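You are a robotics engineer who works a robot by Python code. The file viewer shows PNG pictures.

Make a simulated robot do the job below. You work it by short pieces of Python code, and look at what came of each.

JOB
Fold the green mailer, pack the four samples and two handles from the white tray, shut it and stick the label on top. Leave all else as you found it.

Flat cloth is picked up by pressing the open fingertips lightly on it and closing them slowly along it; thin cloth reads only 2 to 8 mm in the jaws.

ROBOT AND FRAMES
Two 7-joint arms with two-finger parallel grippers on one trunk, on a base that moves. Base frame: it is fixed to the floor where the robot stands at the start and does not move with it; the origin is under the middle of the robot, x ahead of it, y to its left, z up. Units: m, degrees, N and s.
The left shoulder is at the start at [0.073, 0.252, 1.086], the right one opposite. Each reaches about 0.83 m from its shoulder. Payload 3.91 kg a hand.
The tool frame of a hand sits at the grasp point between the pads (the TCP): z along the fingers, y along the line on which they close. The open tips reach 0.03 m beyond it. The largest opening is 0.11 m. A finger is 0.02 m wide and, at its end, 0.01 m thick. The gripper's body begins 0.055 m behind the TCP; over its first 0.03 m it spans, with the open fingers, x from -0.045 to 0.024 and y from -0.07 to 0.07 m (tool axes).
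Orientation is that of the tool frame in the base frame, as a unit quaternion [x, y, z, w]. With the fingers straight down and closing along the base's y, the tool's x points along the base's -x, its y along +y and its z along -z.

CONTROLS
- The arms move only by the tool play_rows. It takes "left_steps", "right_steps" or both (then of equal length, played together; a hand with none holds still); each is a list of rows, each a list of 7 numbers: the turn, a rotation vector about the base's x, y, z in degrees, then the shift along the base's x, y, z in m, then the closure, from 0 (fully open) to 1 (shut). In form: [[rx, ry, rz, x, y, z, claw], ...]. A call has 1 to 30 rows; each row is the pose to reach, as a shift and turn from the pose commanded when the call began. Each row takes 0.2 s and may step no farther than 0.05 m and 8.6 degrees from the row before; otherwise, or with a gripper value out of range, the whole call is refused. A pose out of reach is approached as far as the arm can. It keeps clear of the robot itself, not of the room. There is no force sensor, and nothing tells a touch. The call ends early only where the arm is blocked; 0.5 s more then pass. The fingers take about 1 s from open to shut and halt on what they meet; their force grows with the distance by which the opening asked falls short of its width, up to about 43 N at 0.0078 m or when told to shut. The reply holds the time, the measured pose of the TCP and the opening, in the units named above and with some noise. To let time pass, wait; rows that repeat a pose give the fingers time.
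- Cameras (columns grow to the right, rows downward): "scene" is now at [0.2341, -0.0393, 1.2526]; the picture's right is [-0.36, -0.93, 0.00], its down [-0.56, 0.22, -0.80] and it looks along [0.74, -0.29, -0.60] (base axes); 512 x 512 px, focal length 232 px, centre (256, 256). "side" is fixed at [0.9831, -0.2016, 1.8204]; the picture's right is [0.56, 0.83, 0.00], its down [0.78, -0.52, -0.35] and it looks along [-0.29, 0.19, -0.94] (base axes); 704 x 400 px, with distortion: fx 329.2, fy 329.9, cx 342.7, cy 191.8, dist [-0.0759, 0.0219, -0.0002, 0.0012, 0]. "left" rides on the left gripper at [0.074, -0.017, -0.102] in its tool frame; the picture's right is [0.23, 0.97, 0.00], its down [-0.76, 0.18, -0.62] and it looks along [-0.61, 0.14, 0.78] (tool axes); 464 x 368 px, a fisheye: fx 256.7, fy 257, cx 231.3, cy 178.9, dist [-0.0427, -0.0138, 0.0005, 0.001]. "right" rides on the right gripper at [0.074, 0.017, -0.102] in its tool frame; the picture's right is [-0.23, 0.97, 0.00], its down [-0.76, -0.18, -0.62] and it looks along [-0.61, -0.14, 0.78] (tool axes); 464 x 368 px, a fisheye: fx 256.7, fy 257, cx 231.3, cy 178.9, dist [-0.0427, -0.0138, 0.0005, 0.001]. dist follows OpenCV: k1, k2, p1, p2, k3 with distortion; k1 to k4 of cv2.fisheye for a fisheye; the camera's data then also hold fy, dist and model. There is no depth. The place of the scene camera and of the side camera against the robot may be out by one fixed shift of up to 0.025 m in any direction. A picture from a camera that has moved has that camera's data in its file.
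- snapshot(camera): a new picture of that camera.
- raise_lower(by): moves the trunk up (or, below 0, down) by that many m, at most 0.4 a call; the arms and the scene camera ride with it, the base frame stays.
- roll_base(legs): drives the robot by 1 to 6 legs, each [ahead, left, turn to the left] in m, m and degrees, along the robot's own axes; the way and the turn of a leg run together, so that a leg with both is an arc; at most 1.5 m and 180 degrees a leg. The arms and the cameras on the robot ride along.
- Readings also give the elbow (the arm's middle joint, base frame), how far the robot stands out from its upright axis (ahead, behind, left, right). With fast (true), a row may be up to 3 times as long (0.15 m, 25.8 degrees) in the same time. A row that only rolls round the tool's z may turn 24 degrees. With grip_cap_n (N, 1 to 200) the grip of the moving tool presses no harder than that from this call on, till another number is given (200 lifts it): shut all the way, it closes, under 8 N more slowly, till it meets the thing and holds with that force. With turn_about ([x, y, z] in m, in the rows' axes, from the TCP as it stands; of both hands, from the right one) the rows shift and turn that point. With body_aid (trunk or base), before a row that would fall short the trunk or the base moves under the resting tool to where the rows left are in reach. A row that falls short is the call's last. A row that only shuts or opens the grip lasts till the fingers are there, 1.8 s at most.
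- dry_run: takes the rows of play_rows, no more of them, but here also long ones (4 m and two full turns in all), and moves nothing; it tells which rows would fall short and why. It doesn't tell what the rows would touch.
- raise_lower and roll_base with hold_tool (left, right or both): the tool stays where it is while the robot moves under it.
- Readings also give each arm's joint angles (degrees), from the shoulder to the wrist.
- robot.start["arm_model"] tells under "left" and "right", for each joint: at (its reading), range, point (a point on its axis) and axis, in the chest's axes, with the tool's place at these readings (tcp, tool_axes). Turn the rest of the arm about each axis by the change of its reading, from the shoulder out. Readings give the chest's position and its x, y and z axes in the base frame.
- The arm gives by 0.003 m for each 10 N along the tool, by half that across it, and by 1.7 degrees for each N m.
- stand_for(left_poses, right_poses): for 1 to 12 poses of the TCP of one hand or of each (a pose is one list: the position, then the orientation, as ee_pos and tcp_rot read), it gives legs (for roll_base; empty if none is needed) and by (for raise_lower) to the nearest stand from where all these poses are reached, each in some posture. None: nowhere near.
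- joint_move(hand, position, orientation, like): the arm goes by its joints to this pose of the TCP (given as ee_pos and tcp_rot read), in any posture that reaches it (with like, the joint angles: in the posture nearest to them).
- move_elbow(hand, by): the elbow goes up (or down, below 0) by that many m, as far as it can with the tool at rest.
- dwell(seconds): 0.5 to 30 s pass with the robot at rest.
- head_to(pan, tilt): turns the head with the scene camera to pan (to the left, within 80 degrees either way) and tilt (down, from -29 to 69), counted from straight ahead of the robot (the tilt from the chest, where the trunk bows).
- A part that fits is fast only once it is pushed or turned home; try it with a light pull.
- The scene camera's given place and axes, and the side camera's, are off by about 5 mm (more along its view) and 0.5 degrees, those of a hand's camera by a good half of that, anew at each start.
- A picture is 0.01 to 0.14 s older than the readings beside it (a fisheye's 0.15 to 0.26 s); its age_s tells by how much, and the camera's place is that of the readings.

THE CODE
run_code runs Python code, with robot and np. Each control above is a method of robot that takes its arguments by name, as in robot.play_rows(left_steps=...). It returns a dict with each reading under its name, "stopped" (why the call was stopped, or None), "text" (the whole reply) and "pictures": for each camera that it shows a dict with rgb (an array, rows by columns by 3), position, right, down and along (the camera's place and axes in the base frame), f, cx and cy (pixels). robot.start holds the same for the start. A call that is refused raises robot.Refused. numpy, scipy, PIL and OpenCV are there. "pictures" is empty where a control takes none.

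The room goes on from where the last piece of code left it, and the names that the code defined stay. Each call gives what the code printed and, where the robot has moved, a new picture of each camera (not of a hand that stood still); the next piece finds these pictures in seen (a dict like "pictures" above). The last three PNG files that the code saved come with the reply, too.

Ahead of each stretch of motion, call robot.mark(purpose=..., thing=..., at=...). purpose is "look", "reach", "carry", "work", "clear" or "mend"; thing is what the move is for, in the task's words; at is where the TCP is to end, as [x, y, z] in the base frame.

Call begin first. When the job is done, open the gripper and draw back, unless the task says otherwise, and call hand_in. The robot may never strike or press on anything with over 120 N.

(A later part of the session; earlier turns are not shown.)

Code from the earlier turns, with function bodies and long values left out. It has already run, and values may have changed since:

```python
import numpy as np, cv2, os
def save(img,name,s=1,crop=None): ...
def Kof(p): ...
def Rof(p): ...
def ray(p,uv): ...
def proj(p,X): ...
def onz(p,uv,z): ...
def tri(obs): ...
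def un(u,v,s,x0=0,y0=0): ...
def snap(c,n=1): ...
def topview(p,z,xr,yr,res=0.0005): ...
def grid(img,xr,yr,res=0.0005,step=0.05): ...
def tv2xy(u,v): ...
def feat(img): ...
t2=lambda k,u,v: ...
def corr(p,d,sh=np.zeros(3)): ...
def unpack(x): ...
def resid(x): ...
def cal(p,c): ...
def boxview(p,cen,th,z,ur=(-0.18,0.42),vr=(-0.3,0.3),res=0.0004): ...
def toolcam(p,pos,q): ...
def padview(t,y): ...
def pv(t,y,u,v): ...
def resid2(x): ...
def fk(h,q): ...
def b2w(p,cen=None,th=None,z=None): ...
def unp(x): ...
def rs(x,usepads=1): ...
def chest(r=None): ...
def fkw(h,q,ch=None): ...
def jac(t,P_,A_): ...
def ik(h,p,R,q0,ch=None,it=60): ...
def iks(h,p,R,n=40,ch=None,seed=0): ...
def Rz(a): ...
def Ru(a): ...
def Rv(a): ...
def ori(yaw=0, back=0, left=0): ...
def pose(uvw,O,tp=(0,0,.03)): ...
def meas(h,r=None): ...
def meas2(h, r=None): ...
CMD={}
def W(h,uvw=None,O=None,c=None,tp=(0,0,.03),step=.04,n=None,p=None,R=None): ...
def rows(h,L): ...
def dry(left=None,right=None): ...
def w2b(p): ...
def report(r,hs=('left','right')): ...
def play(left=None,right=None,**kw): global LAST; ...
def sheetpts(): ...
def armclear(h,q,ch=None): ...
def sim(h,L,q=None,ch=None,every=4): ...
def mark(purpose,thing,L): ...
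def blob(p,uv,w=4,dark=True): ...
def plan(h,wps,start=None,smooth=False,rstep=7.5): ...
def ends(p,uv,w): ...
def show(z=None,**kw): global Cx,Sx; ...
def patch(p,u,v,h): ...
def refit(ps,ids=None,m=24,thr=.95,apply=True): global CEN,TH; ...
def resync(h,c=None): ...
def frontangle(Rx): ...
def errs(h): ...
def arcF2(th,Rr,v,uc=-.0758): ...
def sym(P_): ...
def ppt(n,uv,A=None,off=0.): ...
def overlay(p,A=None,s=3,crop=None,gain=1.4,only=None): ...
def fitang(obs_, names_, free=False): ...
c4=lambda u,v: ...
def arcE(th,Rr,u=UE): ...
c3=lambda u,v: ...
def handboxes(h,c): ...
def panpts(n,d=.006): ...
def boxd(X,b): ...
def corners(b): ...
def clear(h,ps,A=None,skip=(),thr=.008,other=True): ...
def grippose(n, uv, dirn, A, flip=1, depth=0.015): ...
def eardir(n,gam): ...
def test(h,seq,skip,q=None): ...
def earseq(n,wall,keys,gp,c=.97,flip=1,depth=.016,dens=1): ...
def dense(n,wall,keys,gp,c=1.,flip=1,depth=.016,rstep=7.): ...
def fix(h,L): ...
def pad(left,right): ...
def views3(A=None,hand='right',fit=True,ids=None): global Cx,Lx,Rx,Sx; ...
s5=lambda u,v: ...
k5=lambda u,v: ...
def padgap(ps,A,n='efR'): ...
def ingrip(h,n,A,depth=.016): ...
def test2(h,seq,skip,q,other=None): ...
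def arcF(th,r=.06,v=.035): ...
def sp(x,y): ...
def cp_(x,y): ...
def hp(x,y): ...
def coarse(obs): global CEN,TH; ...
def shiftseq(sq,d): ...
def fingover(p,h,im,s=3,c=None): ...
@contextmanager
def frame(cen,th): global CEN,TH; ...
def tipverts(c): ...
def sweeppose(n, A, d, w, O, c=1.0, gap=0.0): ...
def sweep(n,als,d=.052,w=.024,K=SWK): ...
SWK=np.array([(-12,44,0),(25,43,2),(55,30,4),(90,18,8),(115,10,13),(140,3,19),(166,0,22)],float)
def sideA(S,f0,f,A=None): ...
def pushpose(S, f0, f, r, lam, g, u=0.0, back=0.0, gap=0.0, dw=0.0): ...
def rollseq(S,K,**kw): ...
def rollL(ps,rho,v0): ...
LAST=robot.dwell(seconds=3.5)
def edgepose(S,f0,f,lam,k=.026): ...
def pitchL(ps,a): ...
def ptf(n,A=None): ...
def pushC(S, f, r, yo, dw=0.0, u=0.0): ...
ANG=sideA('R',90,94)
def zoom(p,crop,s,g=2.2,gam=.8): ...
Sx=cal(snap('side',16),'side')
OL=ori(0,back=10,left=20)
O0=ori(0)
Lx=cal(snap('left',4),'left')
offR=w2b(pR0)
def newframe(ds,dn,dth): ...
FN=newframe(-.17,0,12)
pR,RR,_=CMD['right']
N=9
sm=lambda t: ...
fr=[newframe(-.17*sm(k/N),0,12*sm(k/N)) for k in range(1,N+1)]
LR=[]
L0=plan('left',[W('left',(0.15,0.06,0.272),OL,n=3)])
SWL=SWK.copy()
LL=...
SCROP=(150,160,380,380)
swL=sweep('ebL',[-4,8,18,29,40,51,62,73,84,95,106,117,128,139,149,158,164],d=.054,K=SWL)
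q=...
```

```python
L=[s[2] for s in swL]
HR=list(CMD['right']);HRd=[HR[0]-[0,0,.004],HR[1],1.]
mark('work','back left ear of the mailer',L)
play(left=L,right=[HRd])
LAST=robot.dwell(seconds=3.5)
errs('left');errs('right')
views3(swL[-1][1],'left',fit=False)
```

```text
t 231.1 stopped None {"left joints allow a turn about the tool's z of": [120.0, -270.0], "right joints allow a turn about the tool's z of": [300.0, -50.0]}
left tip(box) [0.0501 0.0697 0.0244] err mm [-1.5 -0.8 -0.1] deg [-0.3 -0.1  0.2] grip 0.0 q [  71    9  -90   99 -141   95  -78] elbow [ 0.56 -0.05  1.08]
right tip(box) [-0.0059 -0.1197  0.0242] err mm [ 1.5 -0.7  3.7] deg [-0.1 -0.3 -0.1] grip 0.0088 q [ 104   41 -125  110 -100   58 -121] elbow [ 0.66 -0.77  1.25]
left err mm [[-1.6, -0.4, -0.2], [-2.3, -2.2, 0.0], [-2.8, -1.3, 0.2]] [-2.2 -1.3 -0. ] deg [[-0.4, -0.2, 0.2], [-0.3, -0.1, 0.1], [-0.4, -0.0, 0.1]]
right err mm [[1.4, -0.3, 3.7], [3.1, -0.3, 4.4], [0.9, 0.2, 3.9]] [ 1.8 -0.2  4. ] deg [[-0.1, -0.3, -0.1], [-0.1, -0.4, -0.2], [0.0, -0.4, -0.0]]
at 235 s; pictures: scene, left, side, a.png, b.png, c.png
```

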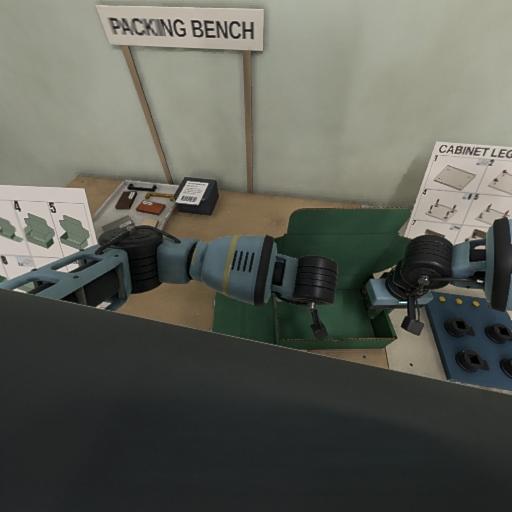

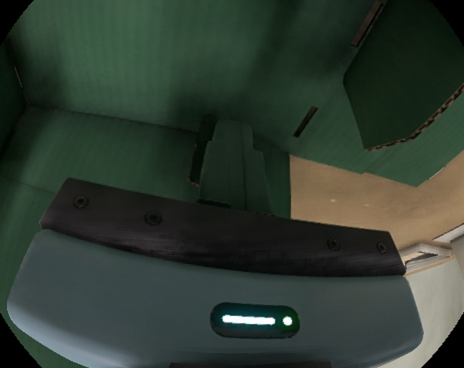

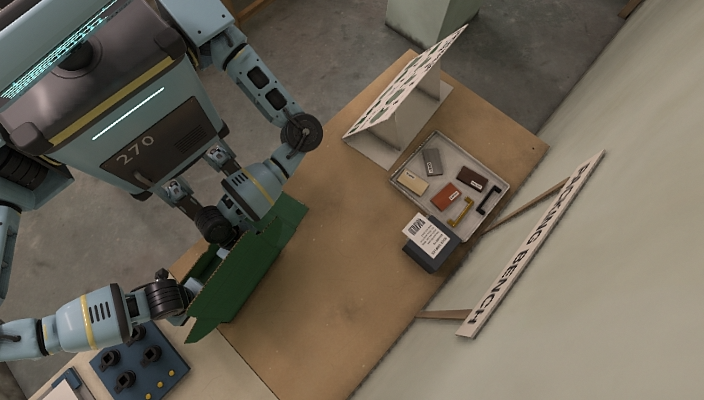

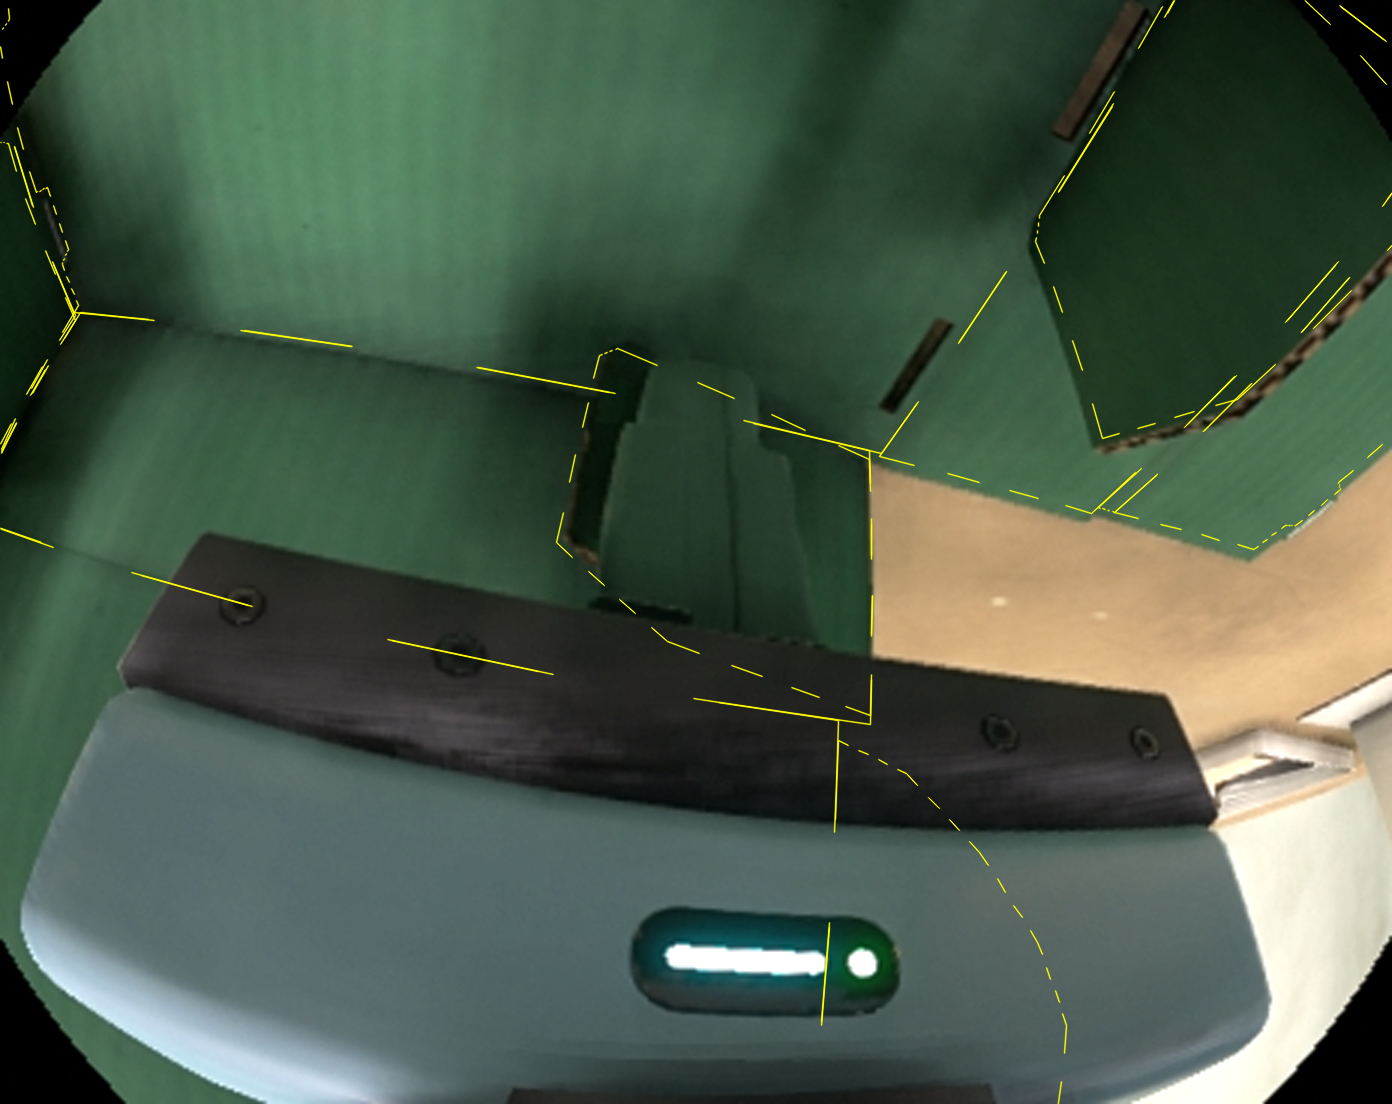

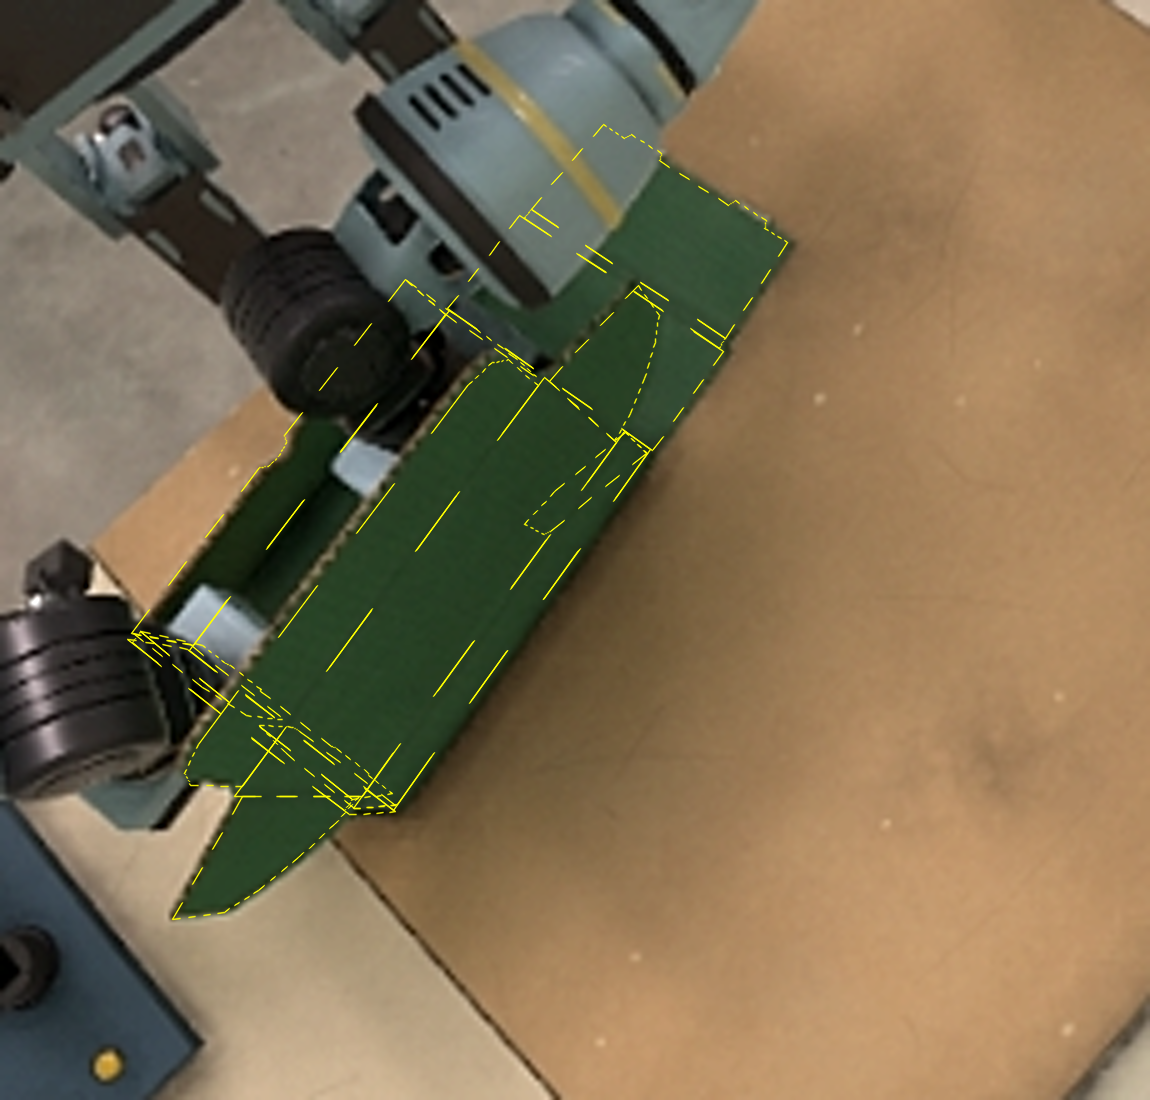

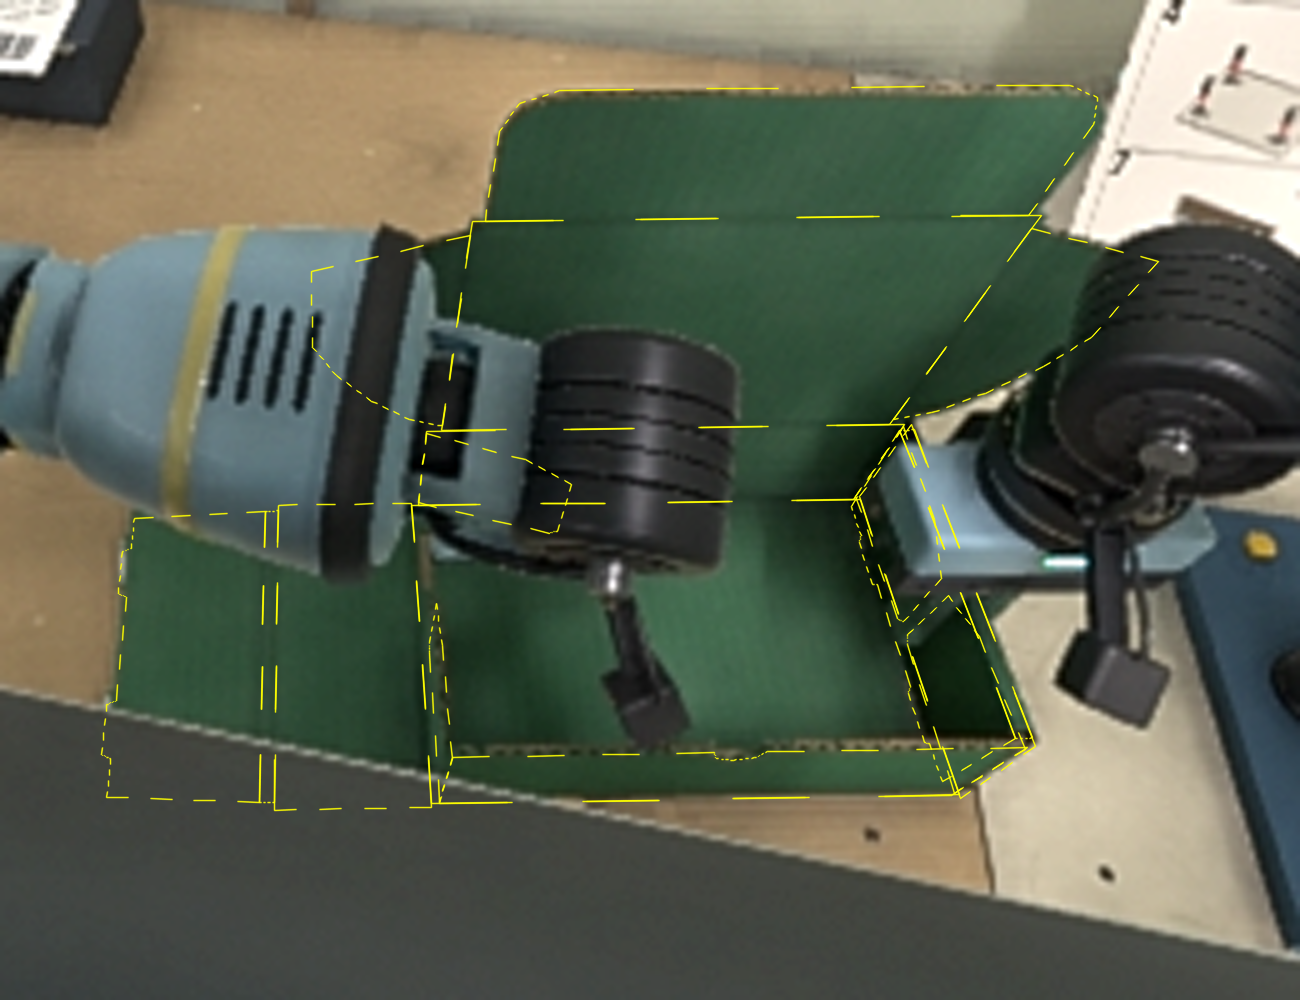

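```python
O42=ori(0,left=42)
bk=[s[2] for s in sweep('ebL',[152,136,118,100,82],d=.054,K=SWL)]
Lg=plan('left',[W('left',(0.015,0.20,0.030),ori(0,left=31,back=3),step=.03),W('left',(0,0.285,0.028),O42,step=.03),W('left',(0,0.296,0.013),O42,n=2)],start=bk[-1],smooth=1)
LL=bk+Lg
A=dict(ANG);A['ebL']=92
for ps in Lg: print(w2b(ps[0]+ps[1]@[0,0,.03]).round(3),clear('left',ps,A,thr=.01))
q=sim('left',LL,every=5)
mark('reach','left side flap of the mailer',LL)
play(left=LL,right=[HR])
ANG['ebL']=92
LRt=[rollL(HR,r,-.1225) for r in (1.7,3.4,5.0)]
for ps in LRt: ps[0]=ps[0]+[0,0,.001]
mark('work','mailer, tipped to lift its left flap',LRt)
play(right=LRt)
errs('left');errs('right')
A=dict(ANG);A.update(roll=5,dz=1e3*.1225*np.sin(np.radians(5)))
views3(A,'left',fit=False)
```

```text
[0.023 0.158 0.026] {}
[0.019 0.179 0.028] {}
[0.015 0.2   0.029] {}
[0.011 0.221 0.029] {}
[0.008 0.242 0.029] {}
[0.004 0.264 0.028] {}
[0.001 0.281 0.026] {}
[-0.     0.29   0.021] {}
[0.    0.296 0.013] {}
  left 4 [  63.   34.  -81.  117. -132.   72.  -85.] err 0.0001 elbow [0.48 0.07 1.07] sheet 0.09
  left 9 [  55.   61.  -78.  125. -116.   44. -106.] err 0.0001 elbow [0.36 0.17 1.12] sheet 0.11
  left 13 [  51.   71.  -80.  122.  -98.   31. -129.] err 0.0000 elbow [0.31 0.19 1.14] sheet 0.08
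left max err 0.0002 min sheet clearance 0.078
t 238.6 stopped None {"left joints allow a turn about the tool's z of": [40.0, -300.0], "right joints allow a turn about the tool's z of": [300.0, -50.0]}
left tip(box) [-0.0003  0.296   0.0134] err mm [-0.5 -0.1  0.5] deg [ 0.2 -0.2  0.3] grip 0.0 q [  51   71  -80  123  -99   31 -128] elbow [0.31 0.19 1.15]
right tip(box) [-0.006  -0.1194  0.0244] err mm [ 1.3 -0.4 -0.1] deg [-0.1 -0.3 -0. ] grip 0.0088 q [ 104   41 -125  110 -100   58 -121] elbow [ 0.66 -0.78  1.25]
t 239.7 stopped None {"right joints allow a turn about the tool's z of": [300.0, -40.0]}
left tip(box) [-0.0002  0.2961  0.0134] err mm [-0.4 -0.   0.5] deg [ 0.2 -0.2  0.3] grip 0.0 q [  51   71  -80  123  -99   31 -128] elbow [0.31 0.19 1.15]
right tip(box) [-0.006  -0.1211  0.0252] err mm [ 1.5  0.  -0.5] deg [-0.3 -0.1 -0.1] grip 0.0088 q [ 104   44 -124  110  -96   56 -127] elbow [ 0.65 -0.79  1.24]
left err mm [[-0.4, -0.0, 0.5], [-0.5, 1.5, 0.9], [-0.8, 0.8, 0.3]] [-0.6  0.7  0.6] deg [[0.2, -0.2, 0.3], [0.2, -0.3, 0.4], [0.1, -0.1, 0.3]]
right err mm [[1.5, 0.0, -0.5], [1.1, 0.5, -0.0], [-0.1, -0.2, -0.6]] [ 0.8  0.1 -0.4] deg [[-0.3, -0.1, -0.1], [-0.5, -0.2, -0.1], [-0.4, -0.1, -0.2]]
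at 240 s; pictures: scene, right, left, side, a.png, b.png, c.png
```

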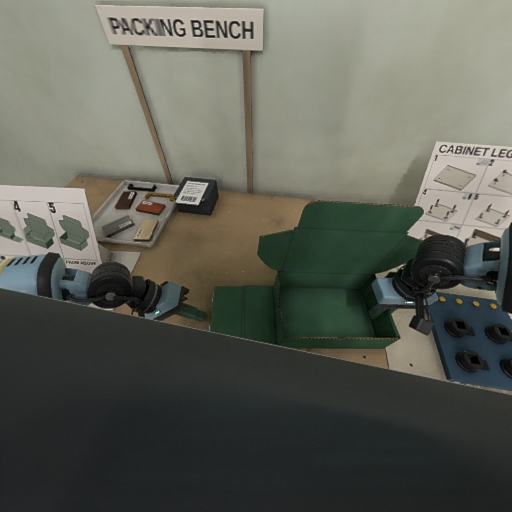

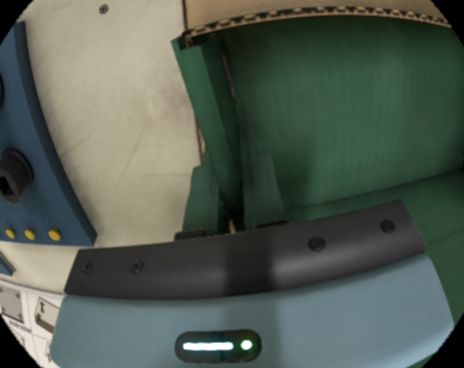

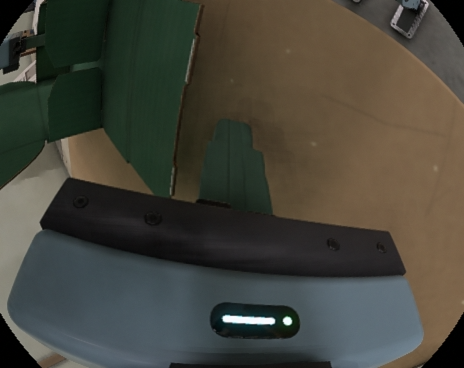

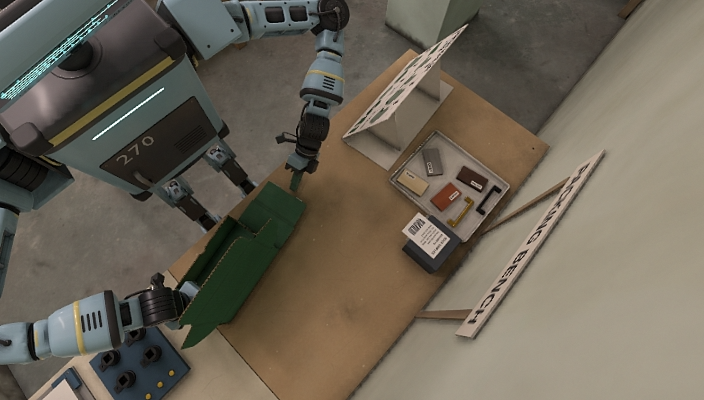

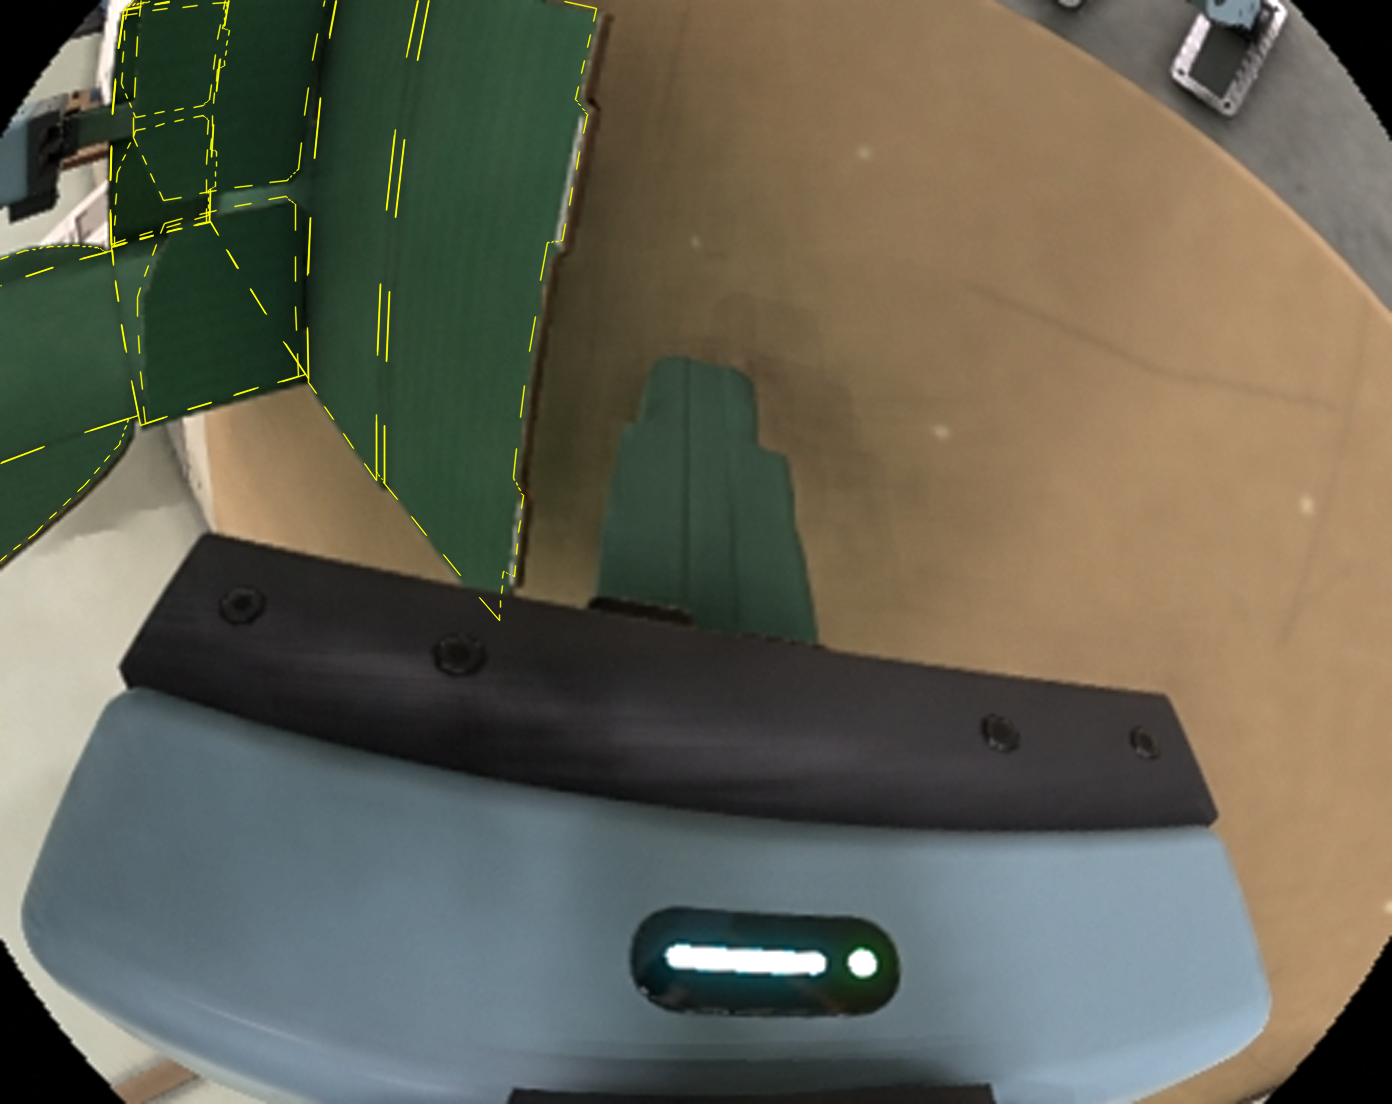

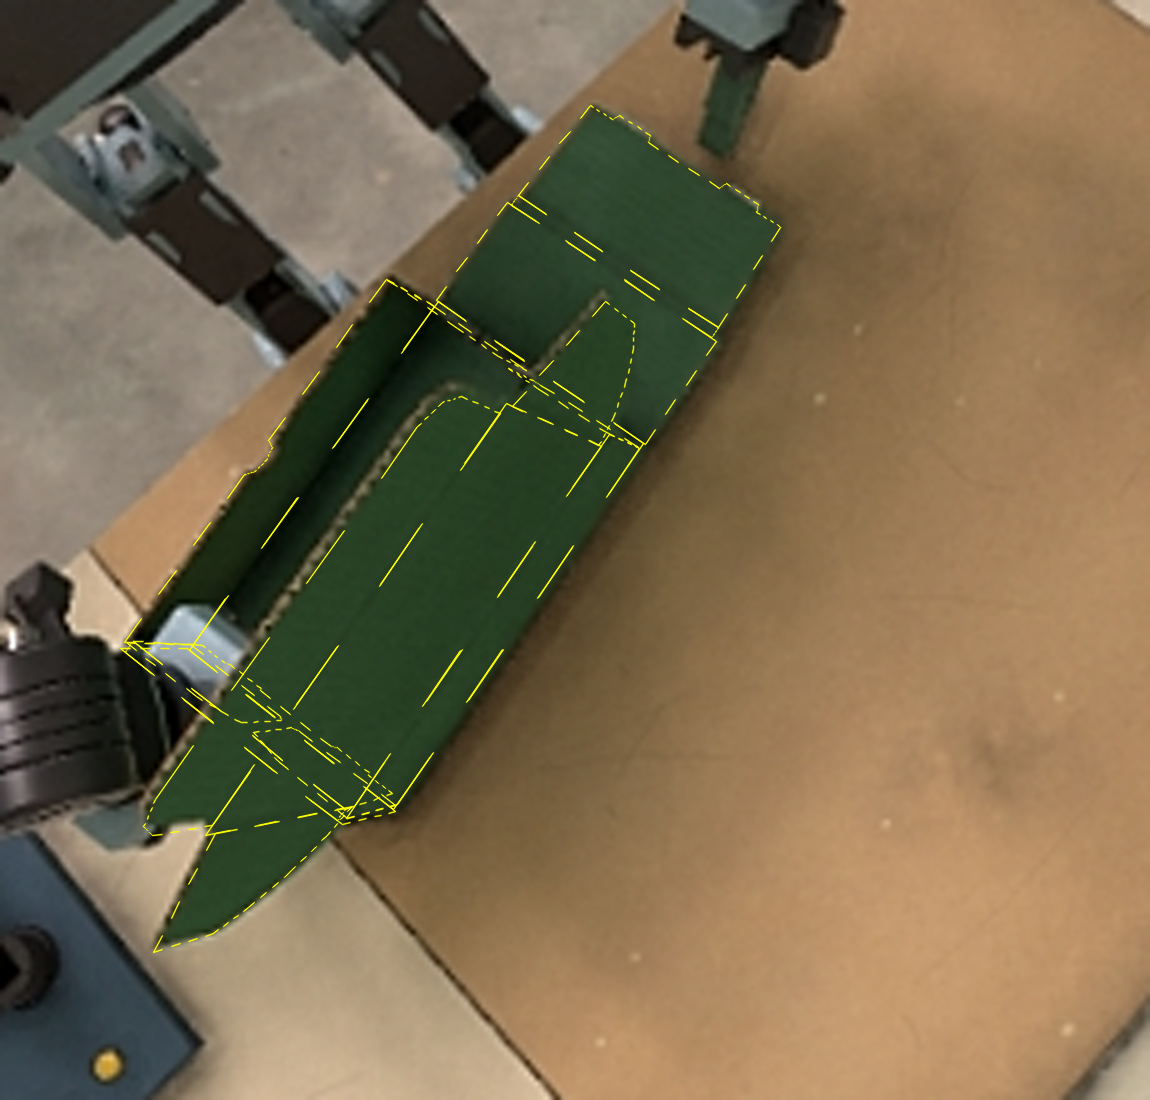

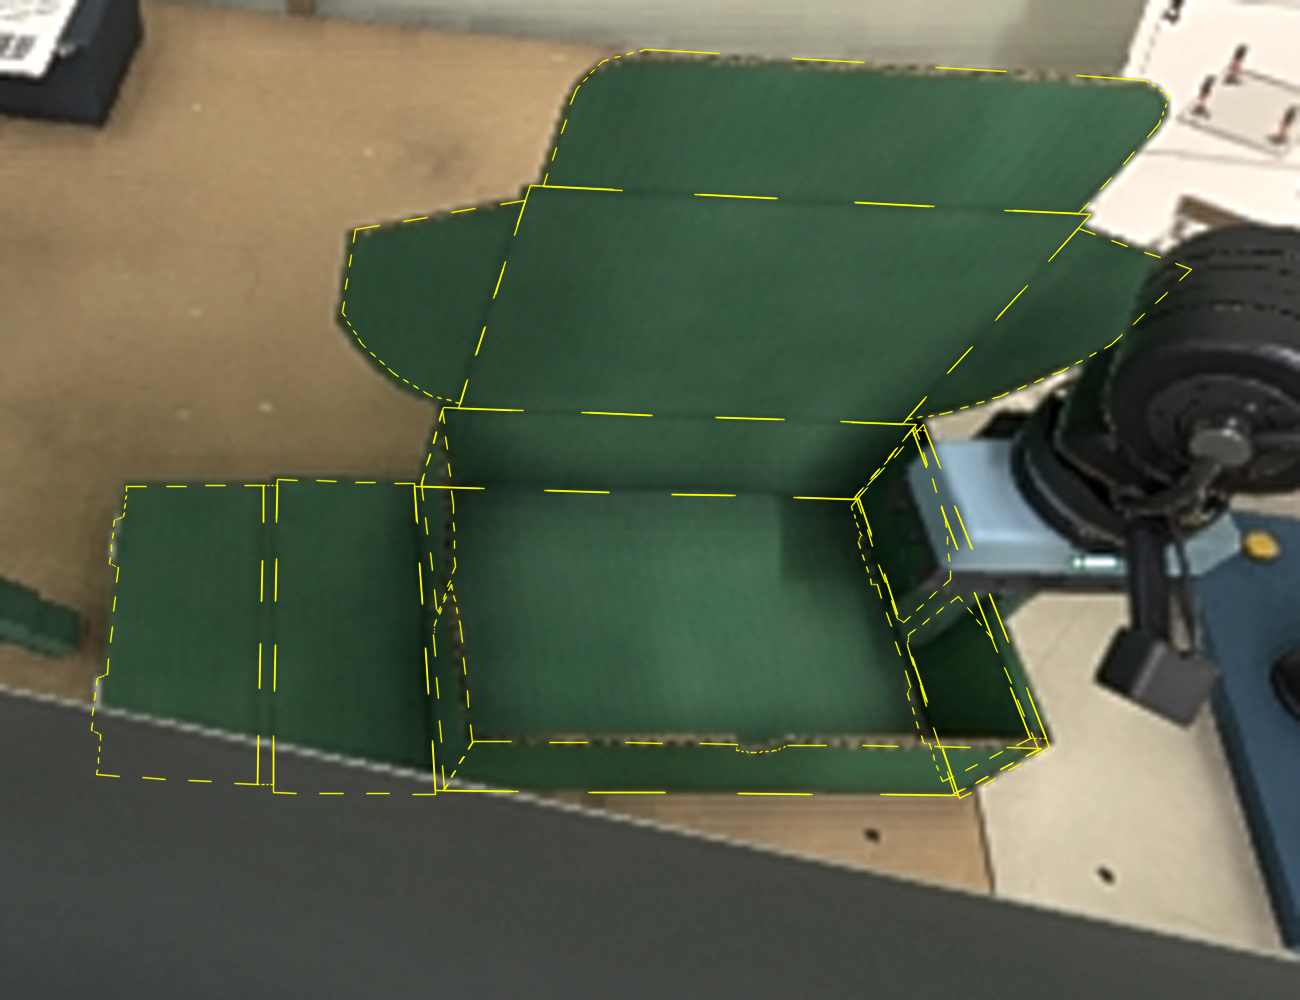

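```python
hpx=lambda x,y:np.array([(x+.5)/3-.5,(y+.5)/3-.5])
for roll,o in [(5,0),(4.6,0),(4.6,-1),(4.6,-2)]:
    A=dict(ANG);A.update(roll=roll,dz=1e3*.1225*np.sin(np.radians(roll)),outL=o)
    X=ppt('inL',[(0,.2725),(-.0725,.2725)],A,off=-.0013);print(roll,o,X.round(4).tolist(),((proj(Lx,b2w(X))+.5)*3-.5).round(0).tolist())
def rr(f0,f,lam,r0=.0525):
    b=(f0+f)-(90-lam);return r0-.003*np.radians(min(b,90))-(.007 if b>90 else 0)
KL=[(45,15,40,0),(54,20,37,0),(63,24,33,0),(72,29,28,0),(81,35,23,0),(87,43,18,.004),(88,56,12,.02),(88,69,8,.035),(88,82,3,.05),(88,95,0,.058)]
sqL=[((a,b),*edgepose('L',a,b,42,k=.021)) for a,b in[(14,2),(20,3),(27,7),(35,11)]]+rollseq('L',[(a,b,rr(a,b,l),l,g) for a,b,l,g in KL])
sqL+=[pushC('L',f,r,yo,dw=dw) for f,r,yo,dw in [(108,.041,.131,-.002),(122,.041,.128,-.002),(137,.043,.1255,-.002),(146,.048,.1245,-.002),(152,.053,.1245,-.002),(155,.058,.1245,-.001)]]
q=np.array(LAST['left_joint angles'],float)
for lab,A,ps in sqL:
    q,e=ik('left',ps[0],ps[1],q);print(lab,w2b(ps[0]+ps[1]@[0,0,.03]).round(4),round(.11*(1-ps[2]),3),q.round(0),'sheet %.3f'%armclear('left',q),clear('left',ps,A,skip=('inL','spL','outL'),thr=.006))
```

```text
5 0 [[0.0, 0.2714, 0.0346], [-0.0725, 0.2714, 0.0346]] [[532.0, 367.0], [602.0, 9.0]]
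4.6 0 [[0.0, 0.2716, 0.0319], [-0.0725, 0.2716, 0.0319]] [[543.0, 365.0], [615.0, 11.0]]
4.6 -1 [[0.0, 0.2718, 0.0293], [-0.0725, 0.2718, 0.0293]] [[554.0, 362.0], [626.0, 13.0]]
4.6 -2 [[0.0, 0.2719, 0.0266], [-0.0725, 0.2719, 0.0266]] [[564.0, 360.0], [637.0, 15.0]]
(14, 2) [-0.      0.2611  0.0167] 0.0 [  52.   66.  -80.  123. -107.   34. -119.] sheet 0.094 {}
(20, 3) [-0.      0.2559  0.0329] 0.0 [  53.   66.  -79.  125. -107.   36. -116.] sheet 0.102 {}
(27, 7) [0.     0.2457 0.054 ] 0.0 [  55.   65.  -77.  128. -108.   38. -112.] sheet 0.111 {}
(35, 11) [-0.      0.2305  0.0751] 0.0 [  57.   64.  -76.  130. -109.   42. -107.] sheet 0.120 {}
(45, 15) [-0.      0.2114  0.0948] 0.0 [  61.   60.  -75.  131. -111.   48. -101.] sheet 0.127 {}
(54, 20) [-0.      0.1902  0.1079] 0.0 [  64.   54.  -74.  132. -113.   56.  -94.] sheet 0.126 {}
(63, 24) [0.     0.1684 0.1175] 0.0 [  68.   48.  -75.  130. -114.   63.  -89.] sheet 0.117 {}
(72, 29) [0.     0.1447 0.1217] 0.0 [  71.   40.  -76.  127. -114.   71.  -84.] sheet 0.099 {}
(81, 35) [-0.      0.1199  0.1215] 0.0 [  74.   32.  -78.  123. -113.   77.  -81.] sheet 0.084 {}
(87, 43) [0.     0.1033 0.1154] 0.004 [  76.   26.  -79.  118. -113.   82.  -79.] sheet 0.085 {}
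(88, 56) [0.     0.1006 0.1063] 0.02 [  78.   22.  -82.  114. -112.   86.  -78.] sheet 0.093 {}
(88, 69) [-0.      0.1022  0.0964] 0.035 [  79.   20.  -83.  112. -111.   89.  -78.] sheet 0.099 {}
(88, 82) [0.     0.1054 0.0874] 0.05 [  79.   17.  -85.  109. -110.   92.  -78.] sheet 0.108 {}
(88, 95) [0.     0.1082 0.078 ] 0.058 [  79.   16.  -86.  107. -110.   93.  -78.] sheet 0.113 {}
(90, 108) [-0.      0.1042  0.0647] 0.054 [  78.   15.  -87.  105. -112.   92.  -79.] sheet 0.114 {}
(90, 122) [-0.      0.1045  0.0548] 0.047 [  78.   15.  -88.  104. -113.   91.  -79.] sheet 0.114 {}
(90, 137) [0.     0.1056 0.044 ] 0.04 [  77.   15.  -89.  104. -114.   90.  -79.] sheet 0.113 {'tip+1/efL': 5}
(90, 146) [0.     0.1062 0.035 ] 0.037 [  76.   16.  -90.  103. -115.   89.  -80.] sheet 0.112 {'tip+1/efL': 4, 'fing+1/efL': 6}
(90, 152) [-0.      0.1071  0.0275] 0.035 [  75.   16.  -90.  103. -115.   89.  -80.] sheet 0.111 {'tip+1/efL': 4, 'fing+1/efL': 4}
(90, 155) [-0.      0.1072  0.0225] 0.035 [  75.   16.  -90.  102. -116.   88.  -80.] sheet 0.111 {'tip+1/efL': 4, 'fing+1/efL': 4}
at 240 s; pictures: none, as the robot has not moved
```

```python
R0_=.0535
sqL=[((a,b),*edgepose('L',a,b,42,k=.020)) for a,b in[(14,2),(20,3),(27,7),(35,11)]]+rollseq('L',[(a,b,rr(a,b,l,R0_),l,g) for a,b,l,g in KL])
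Lin=plan('left',[W('left',(0,.2655,.012),O42,n=3)])
t55=rollL(HR,5.5,-.1225);t55[0]=t55[0]+[0,0,.001]
LL=Lin+[s[2] for s in sqL[:12]]
LR=[t55]*3+[LRt[1],LRt[0],HR,HRd]
mark('work','left side wall of the mailer',LL)
play(left=LL,right=LR)
errs('left');errs('right')
views3(sqL[11][1],'left',fit=False)
```

```text
t 243.2 stopped None {"left joints allow a turn about the tool's z of": [100.0, -260.0], "right joints allow a turn about the tool's z of": [300.0, -50.0]}
left tip(box) [-0.0011  0.1012  0.0978] err mm [-1.3 -0.   1.1] deg [-0.3 -0.3  0.3] grip 0.0354 q [  79   20  -83  112 -112   89  -78] elbow [0.55 0.01 1.13]
right tip(box) [-0.0053 -0.1187  0.0247] err mm [2.  0.3 4.2] deg [-0.1 -0.4 -0.1] grip 0.0088 q [ 104   41 -125  110 -100   59 -121] elbow [ 0.65 -0.77  1.25]
left err mm [[-1.3, -0.0, 1.1], [-1.5, 0.7, 0.8], [-0.8, 0.7, 0.8]] [-1.2  0.5  0.9] deg [[-0.3, -0.3, 0.3], [-0.2, -0.3, 0.4], [-0.2, -0.4, 0.2]]
right err mm [[2.0, 0.3, 4.2], [2.5, 0.9, 3.9], [1.0, -0.2, 3.4]] [1.8 0.3 3.8] deg [[-0.1, -0.4, -0.1], [-0.1, -0.5, -0.2], [-0.0, -0.4, -0.1]]
at 243 s; pictures: scene, right, left, side, a.png, b.png, c.png
```

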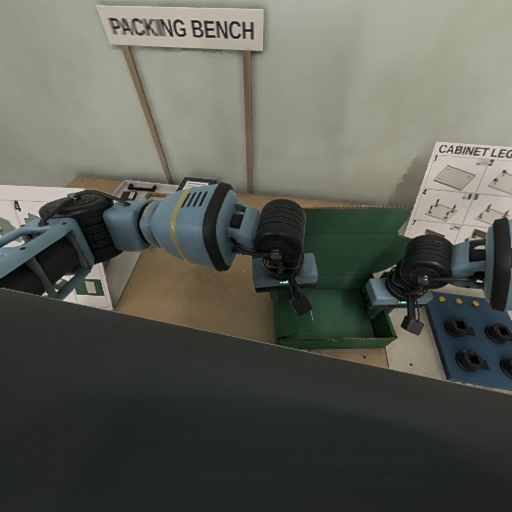

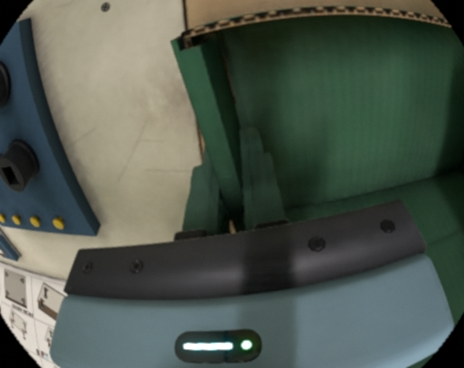

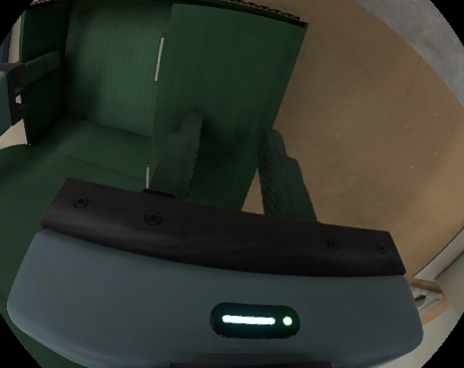

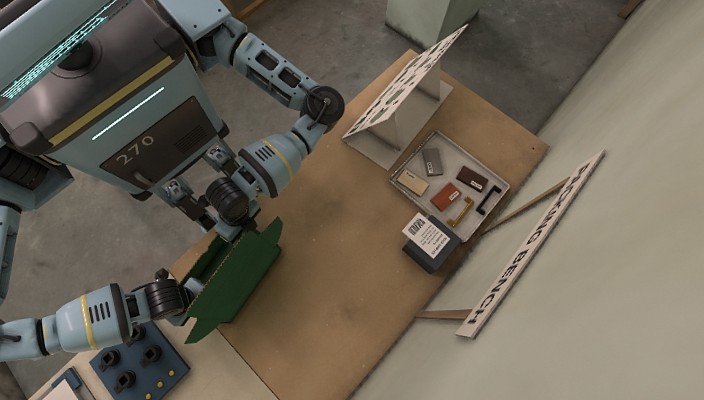

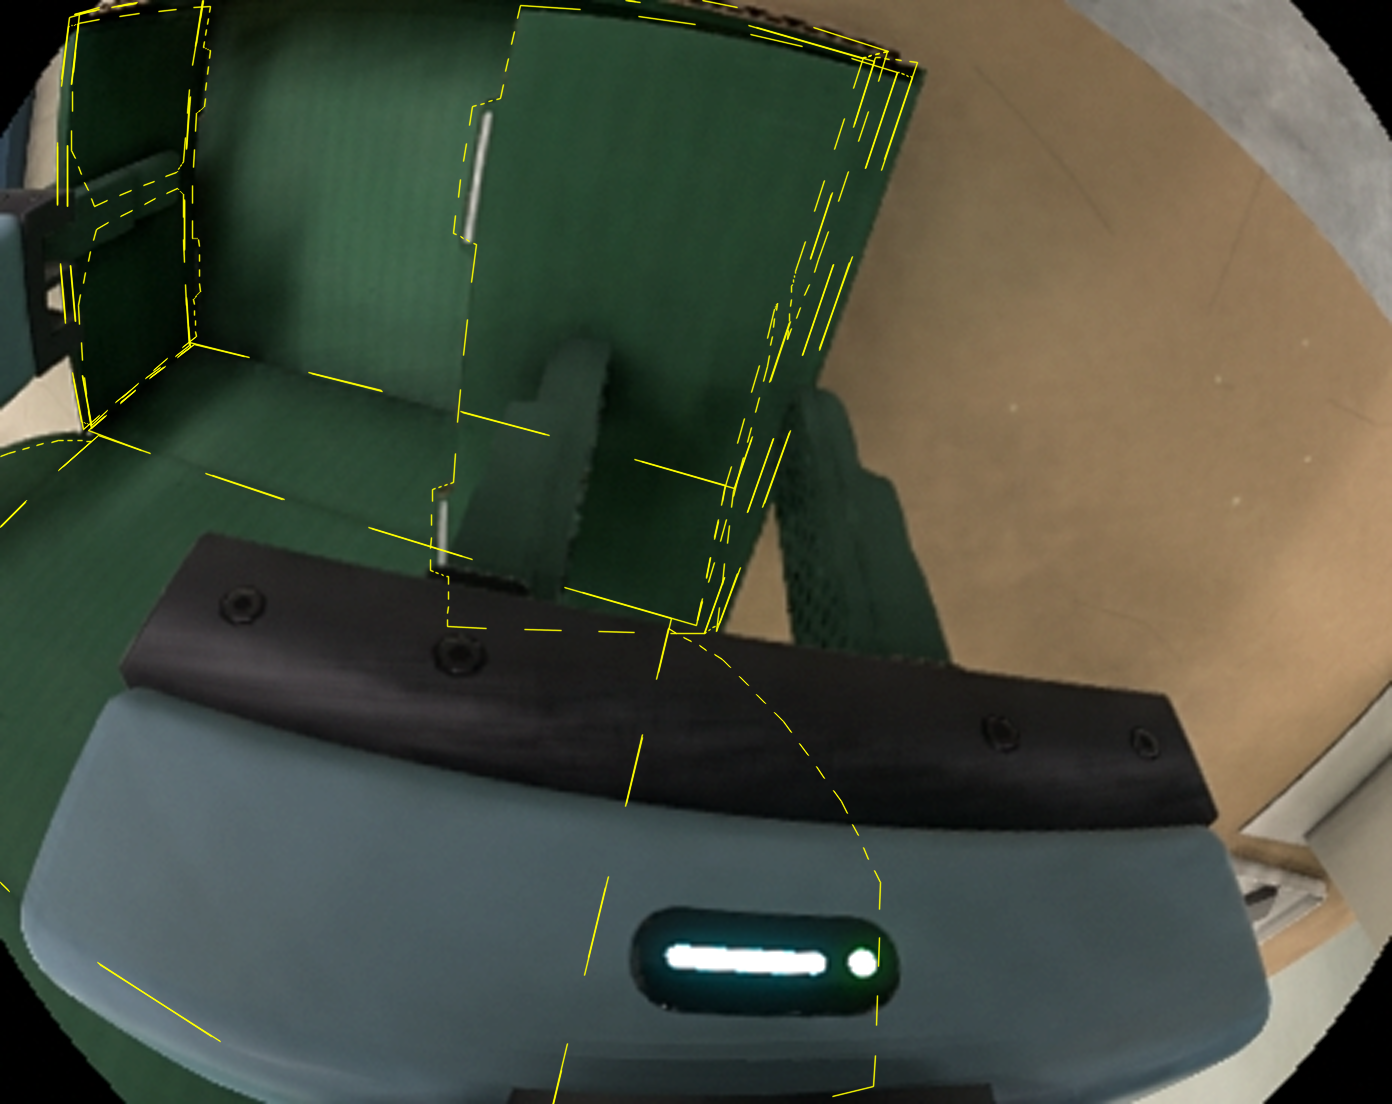

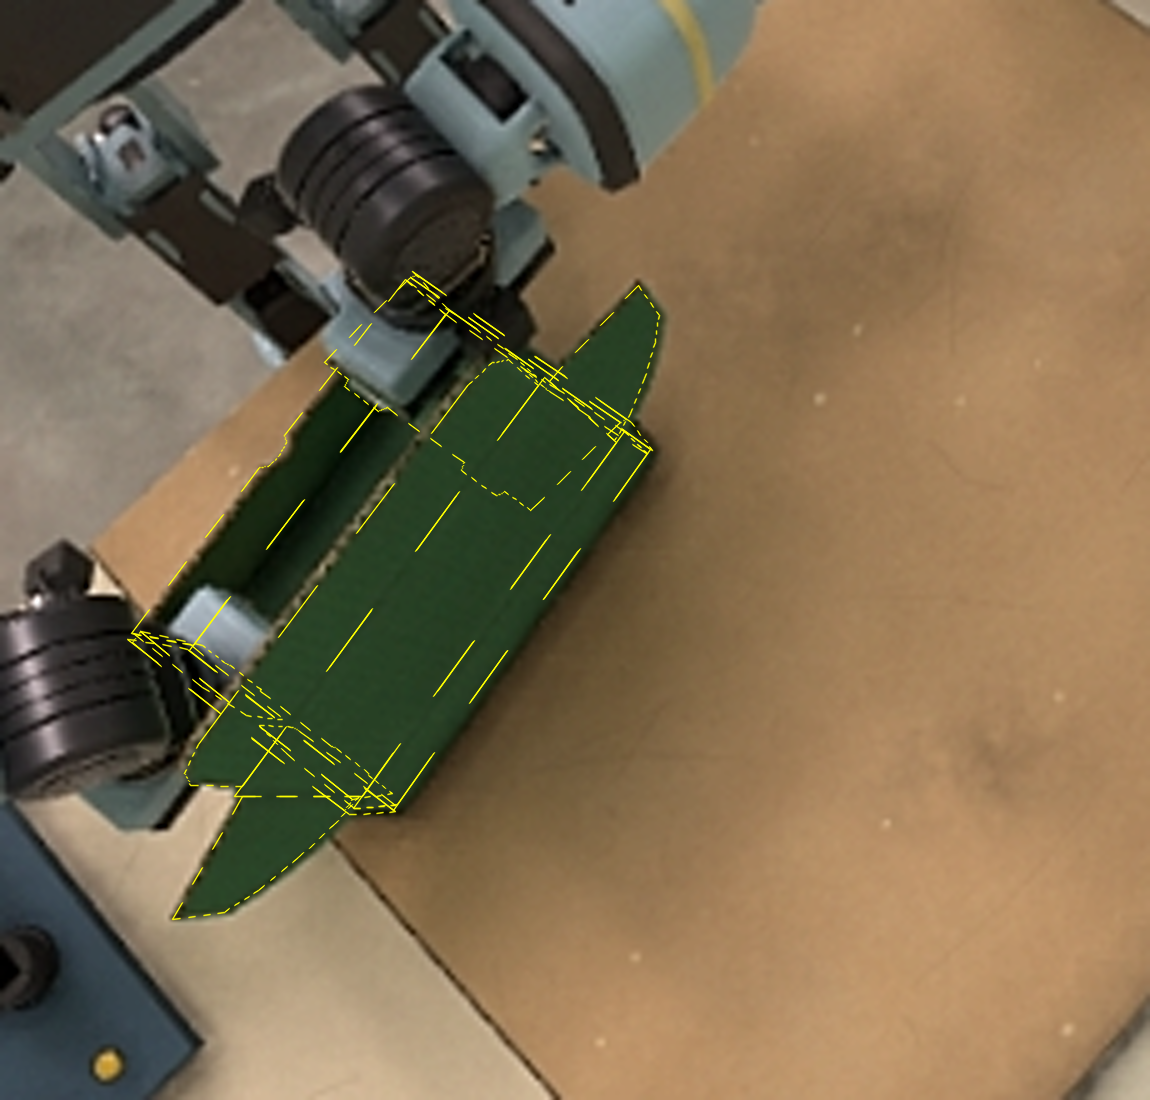

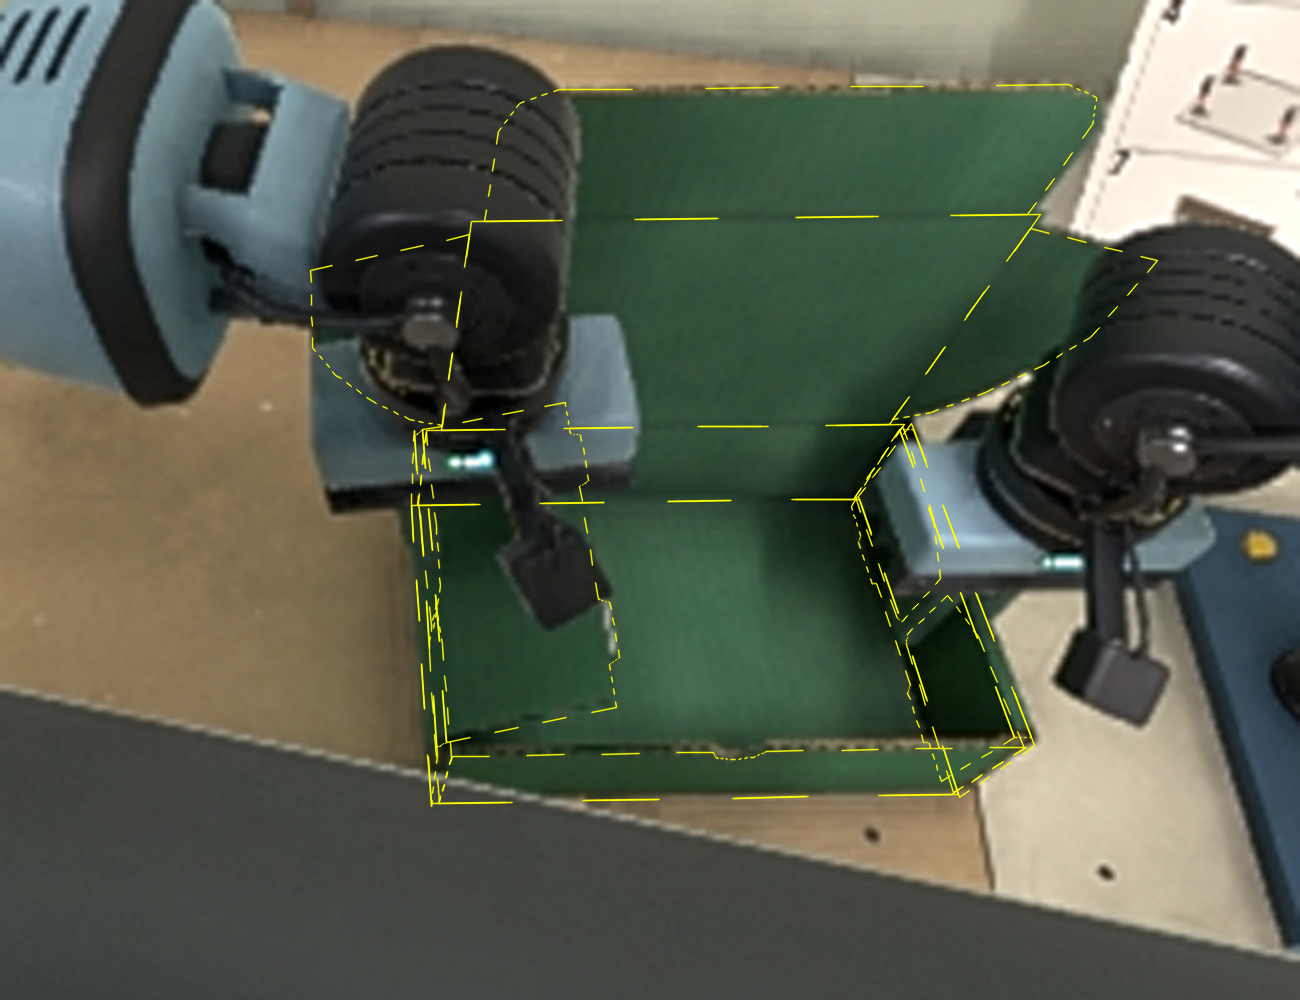

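```python
sqC=[pushC('L',f,r,yo,dw=dw) for f,r,yo,dw in [(108,.0415,.131,-.002),(122,.0415,.128,-.002),(137,.043,.1255,-.002),(146,.048,.1245,-.002),(152,.053,.1245,-.002),(155,.058,.1245,-.001)]]
L=[s[2] for s in sqL[12:]]+plan('left',[W('left',p=s[2][0],R=s[2][1],c=s[2][2],step=.007) for s in sqC],start=sqL[-1][2])
mark('work','left inner side wall of the mailer',L)
play(left=L)
e=LAST['left_ee_pos']-CMD['left'][0]
assert np.linalg.norm(e)<.006
L=plan('left',[W('left',(0,.1135,.0228),O0,c=1-.020/.11,n=3),W('left',(0,.1175,.023),O0,c=1-.008/.11,n=2),W('left',(0,.1190,.023),O0,c=1.,n=2),W('left',(0,.1190,.023),O0,n=1)])
play(left=L,grip_cap_n=200)
errs('left');errs('right')
ANG.update(outL=90,spL=90,inL=90,ebL=90)
views3(ANG,'left',fit=False)
```

```text
t 246.7 stopped None {"left joints allow a turn about the tool's z of": [100.0, -270.0]}
left tip(box) [-0.002   0.1069  0.0213] err mm [-2.2 -0.3 -1.2] deg [-0.1 -0.3 -0. ] grip 0.0355 q [  75   15  -91  102 -116   88  -80] elbow [ 0.55 -0.02  1.1 ]
right tip(box) [-0.0055 -0.119   0.0247] err mm [1.9 0.1 4.2] deg [-0.2 -0.2 -0. ] grip 0.0088 q [ 104   41 -125  110 -100   59 -122] elbow [ 0.65 -0.77  1.25]
t 248.9 stopped None {"left joints allow a turn about the tool's z of": [100.0, -270.0]}
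left tip(box) [-0.0006  0.1194  0.0249] err mm [-0.7  0.3  1.9] deg [ 0.2 -0.3 -0.1] grip 0.0086 q [  75   18  -91  105 -116   88  -80] elbow [ 0.55 -0.01  1.11]
right tip(box) [-0.0052 -0.1206  0.0244] err mm [ 2.2 -1.3  3.9] deg [-0.5 -0.2 -0. ] grip 0.0088 q [ 104   41 -125  110 -100   59 -122] elbow [ 0.66 -0.77  1.25]
left err mm [[-0.7, 0.3, 1.9], [-1.2, 0.1, 1.1], [-1.9, 0.3, 2.3]] [-1.3  0.3  1.8] deg [[0.2, -0.3, -0.1], [0.2, -0.5, -0.1], [0.1, -0.3, -0.1]]
right err mm [[2.2, -1.3, 3.9], [2.4, -1.3, 3.3], [1.2, -1.8, 4.1]] [ 1.9 -1.5  3.8] deg [[-0.5, -0.2, -0.0], [-0.5, -0.3, -0.2], [-0.4, -0.2, -0.1]]
at 249 s; pictures: scene, left, side, a.png, b.png, c.png
```

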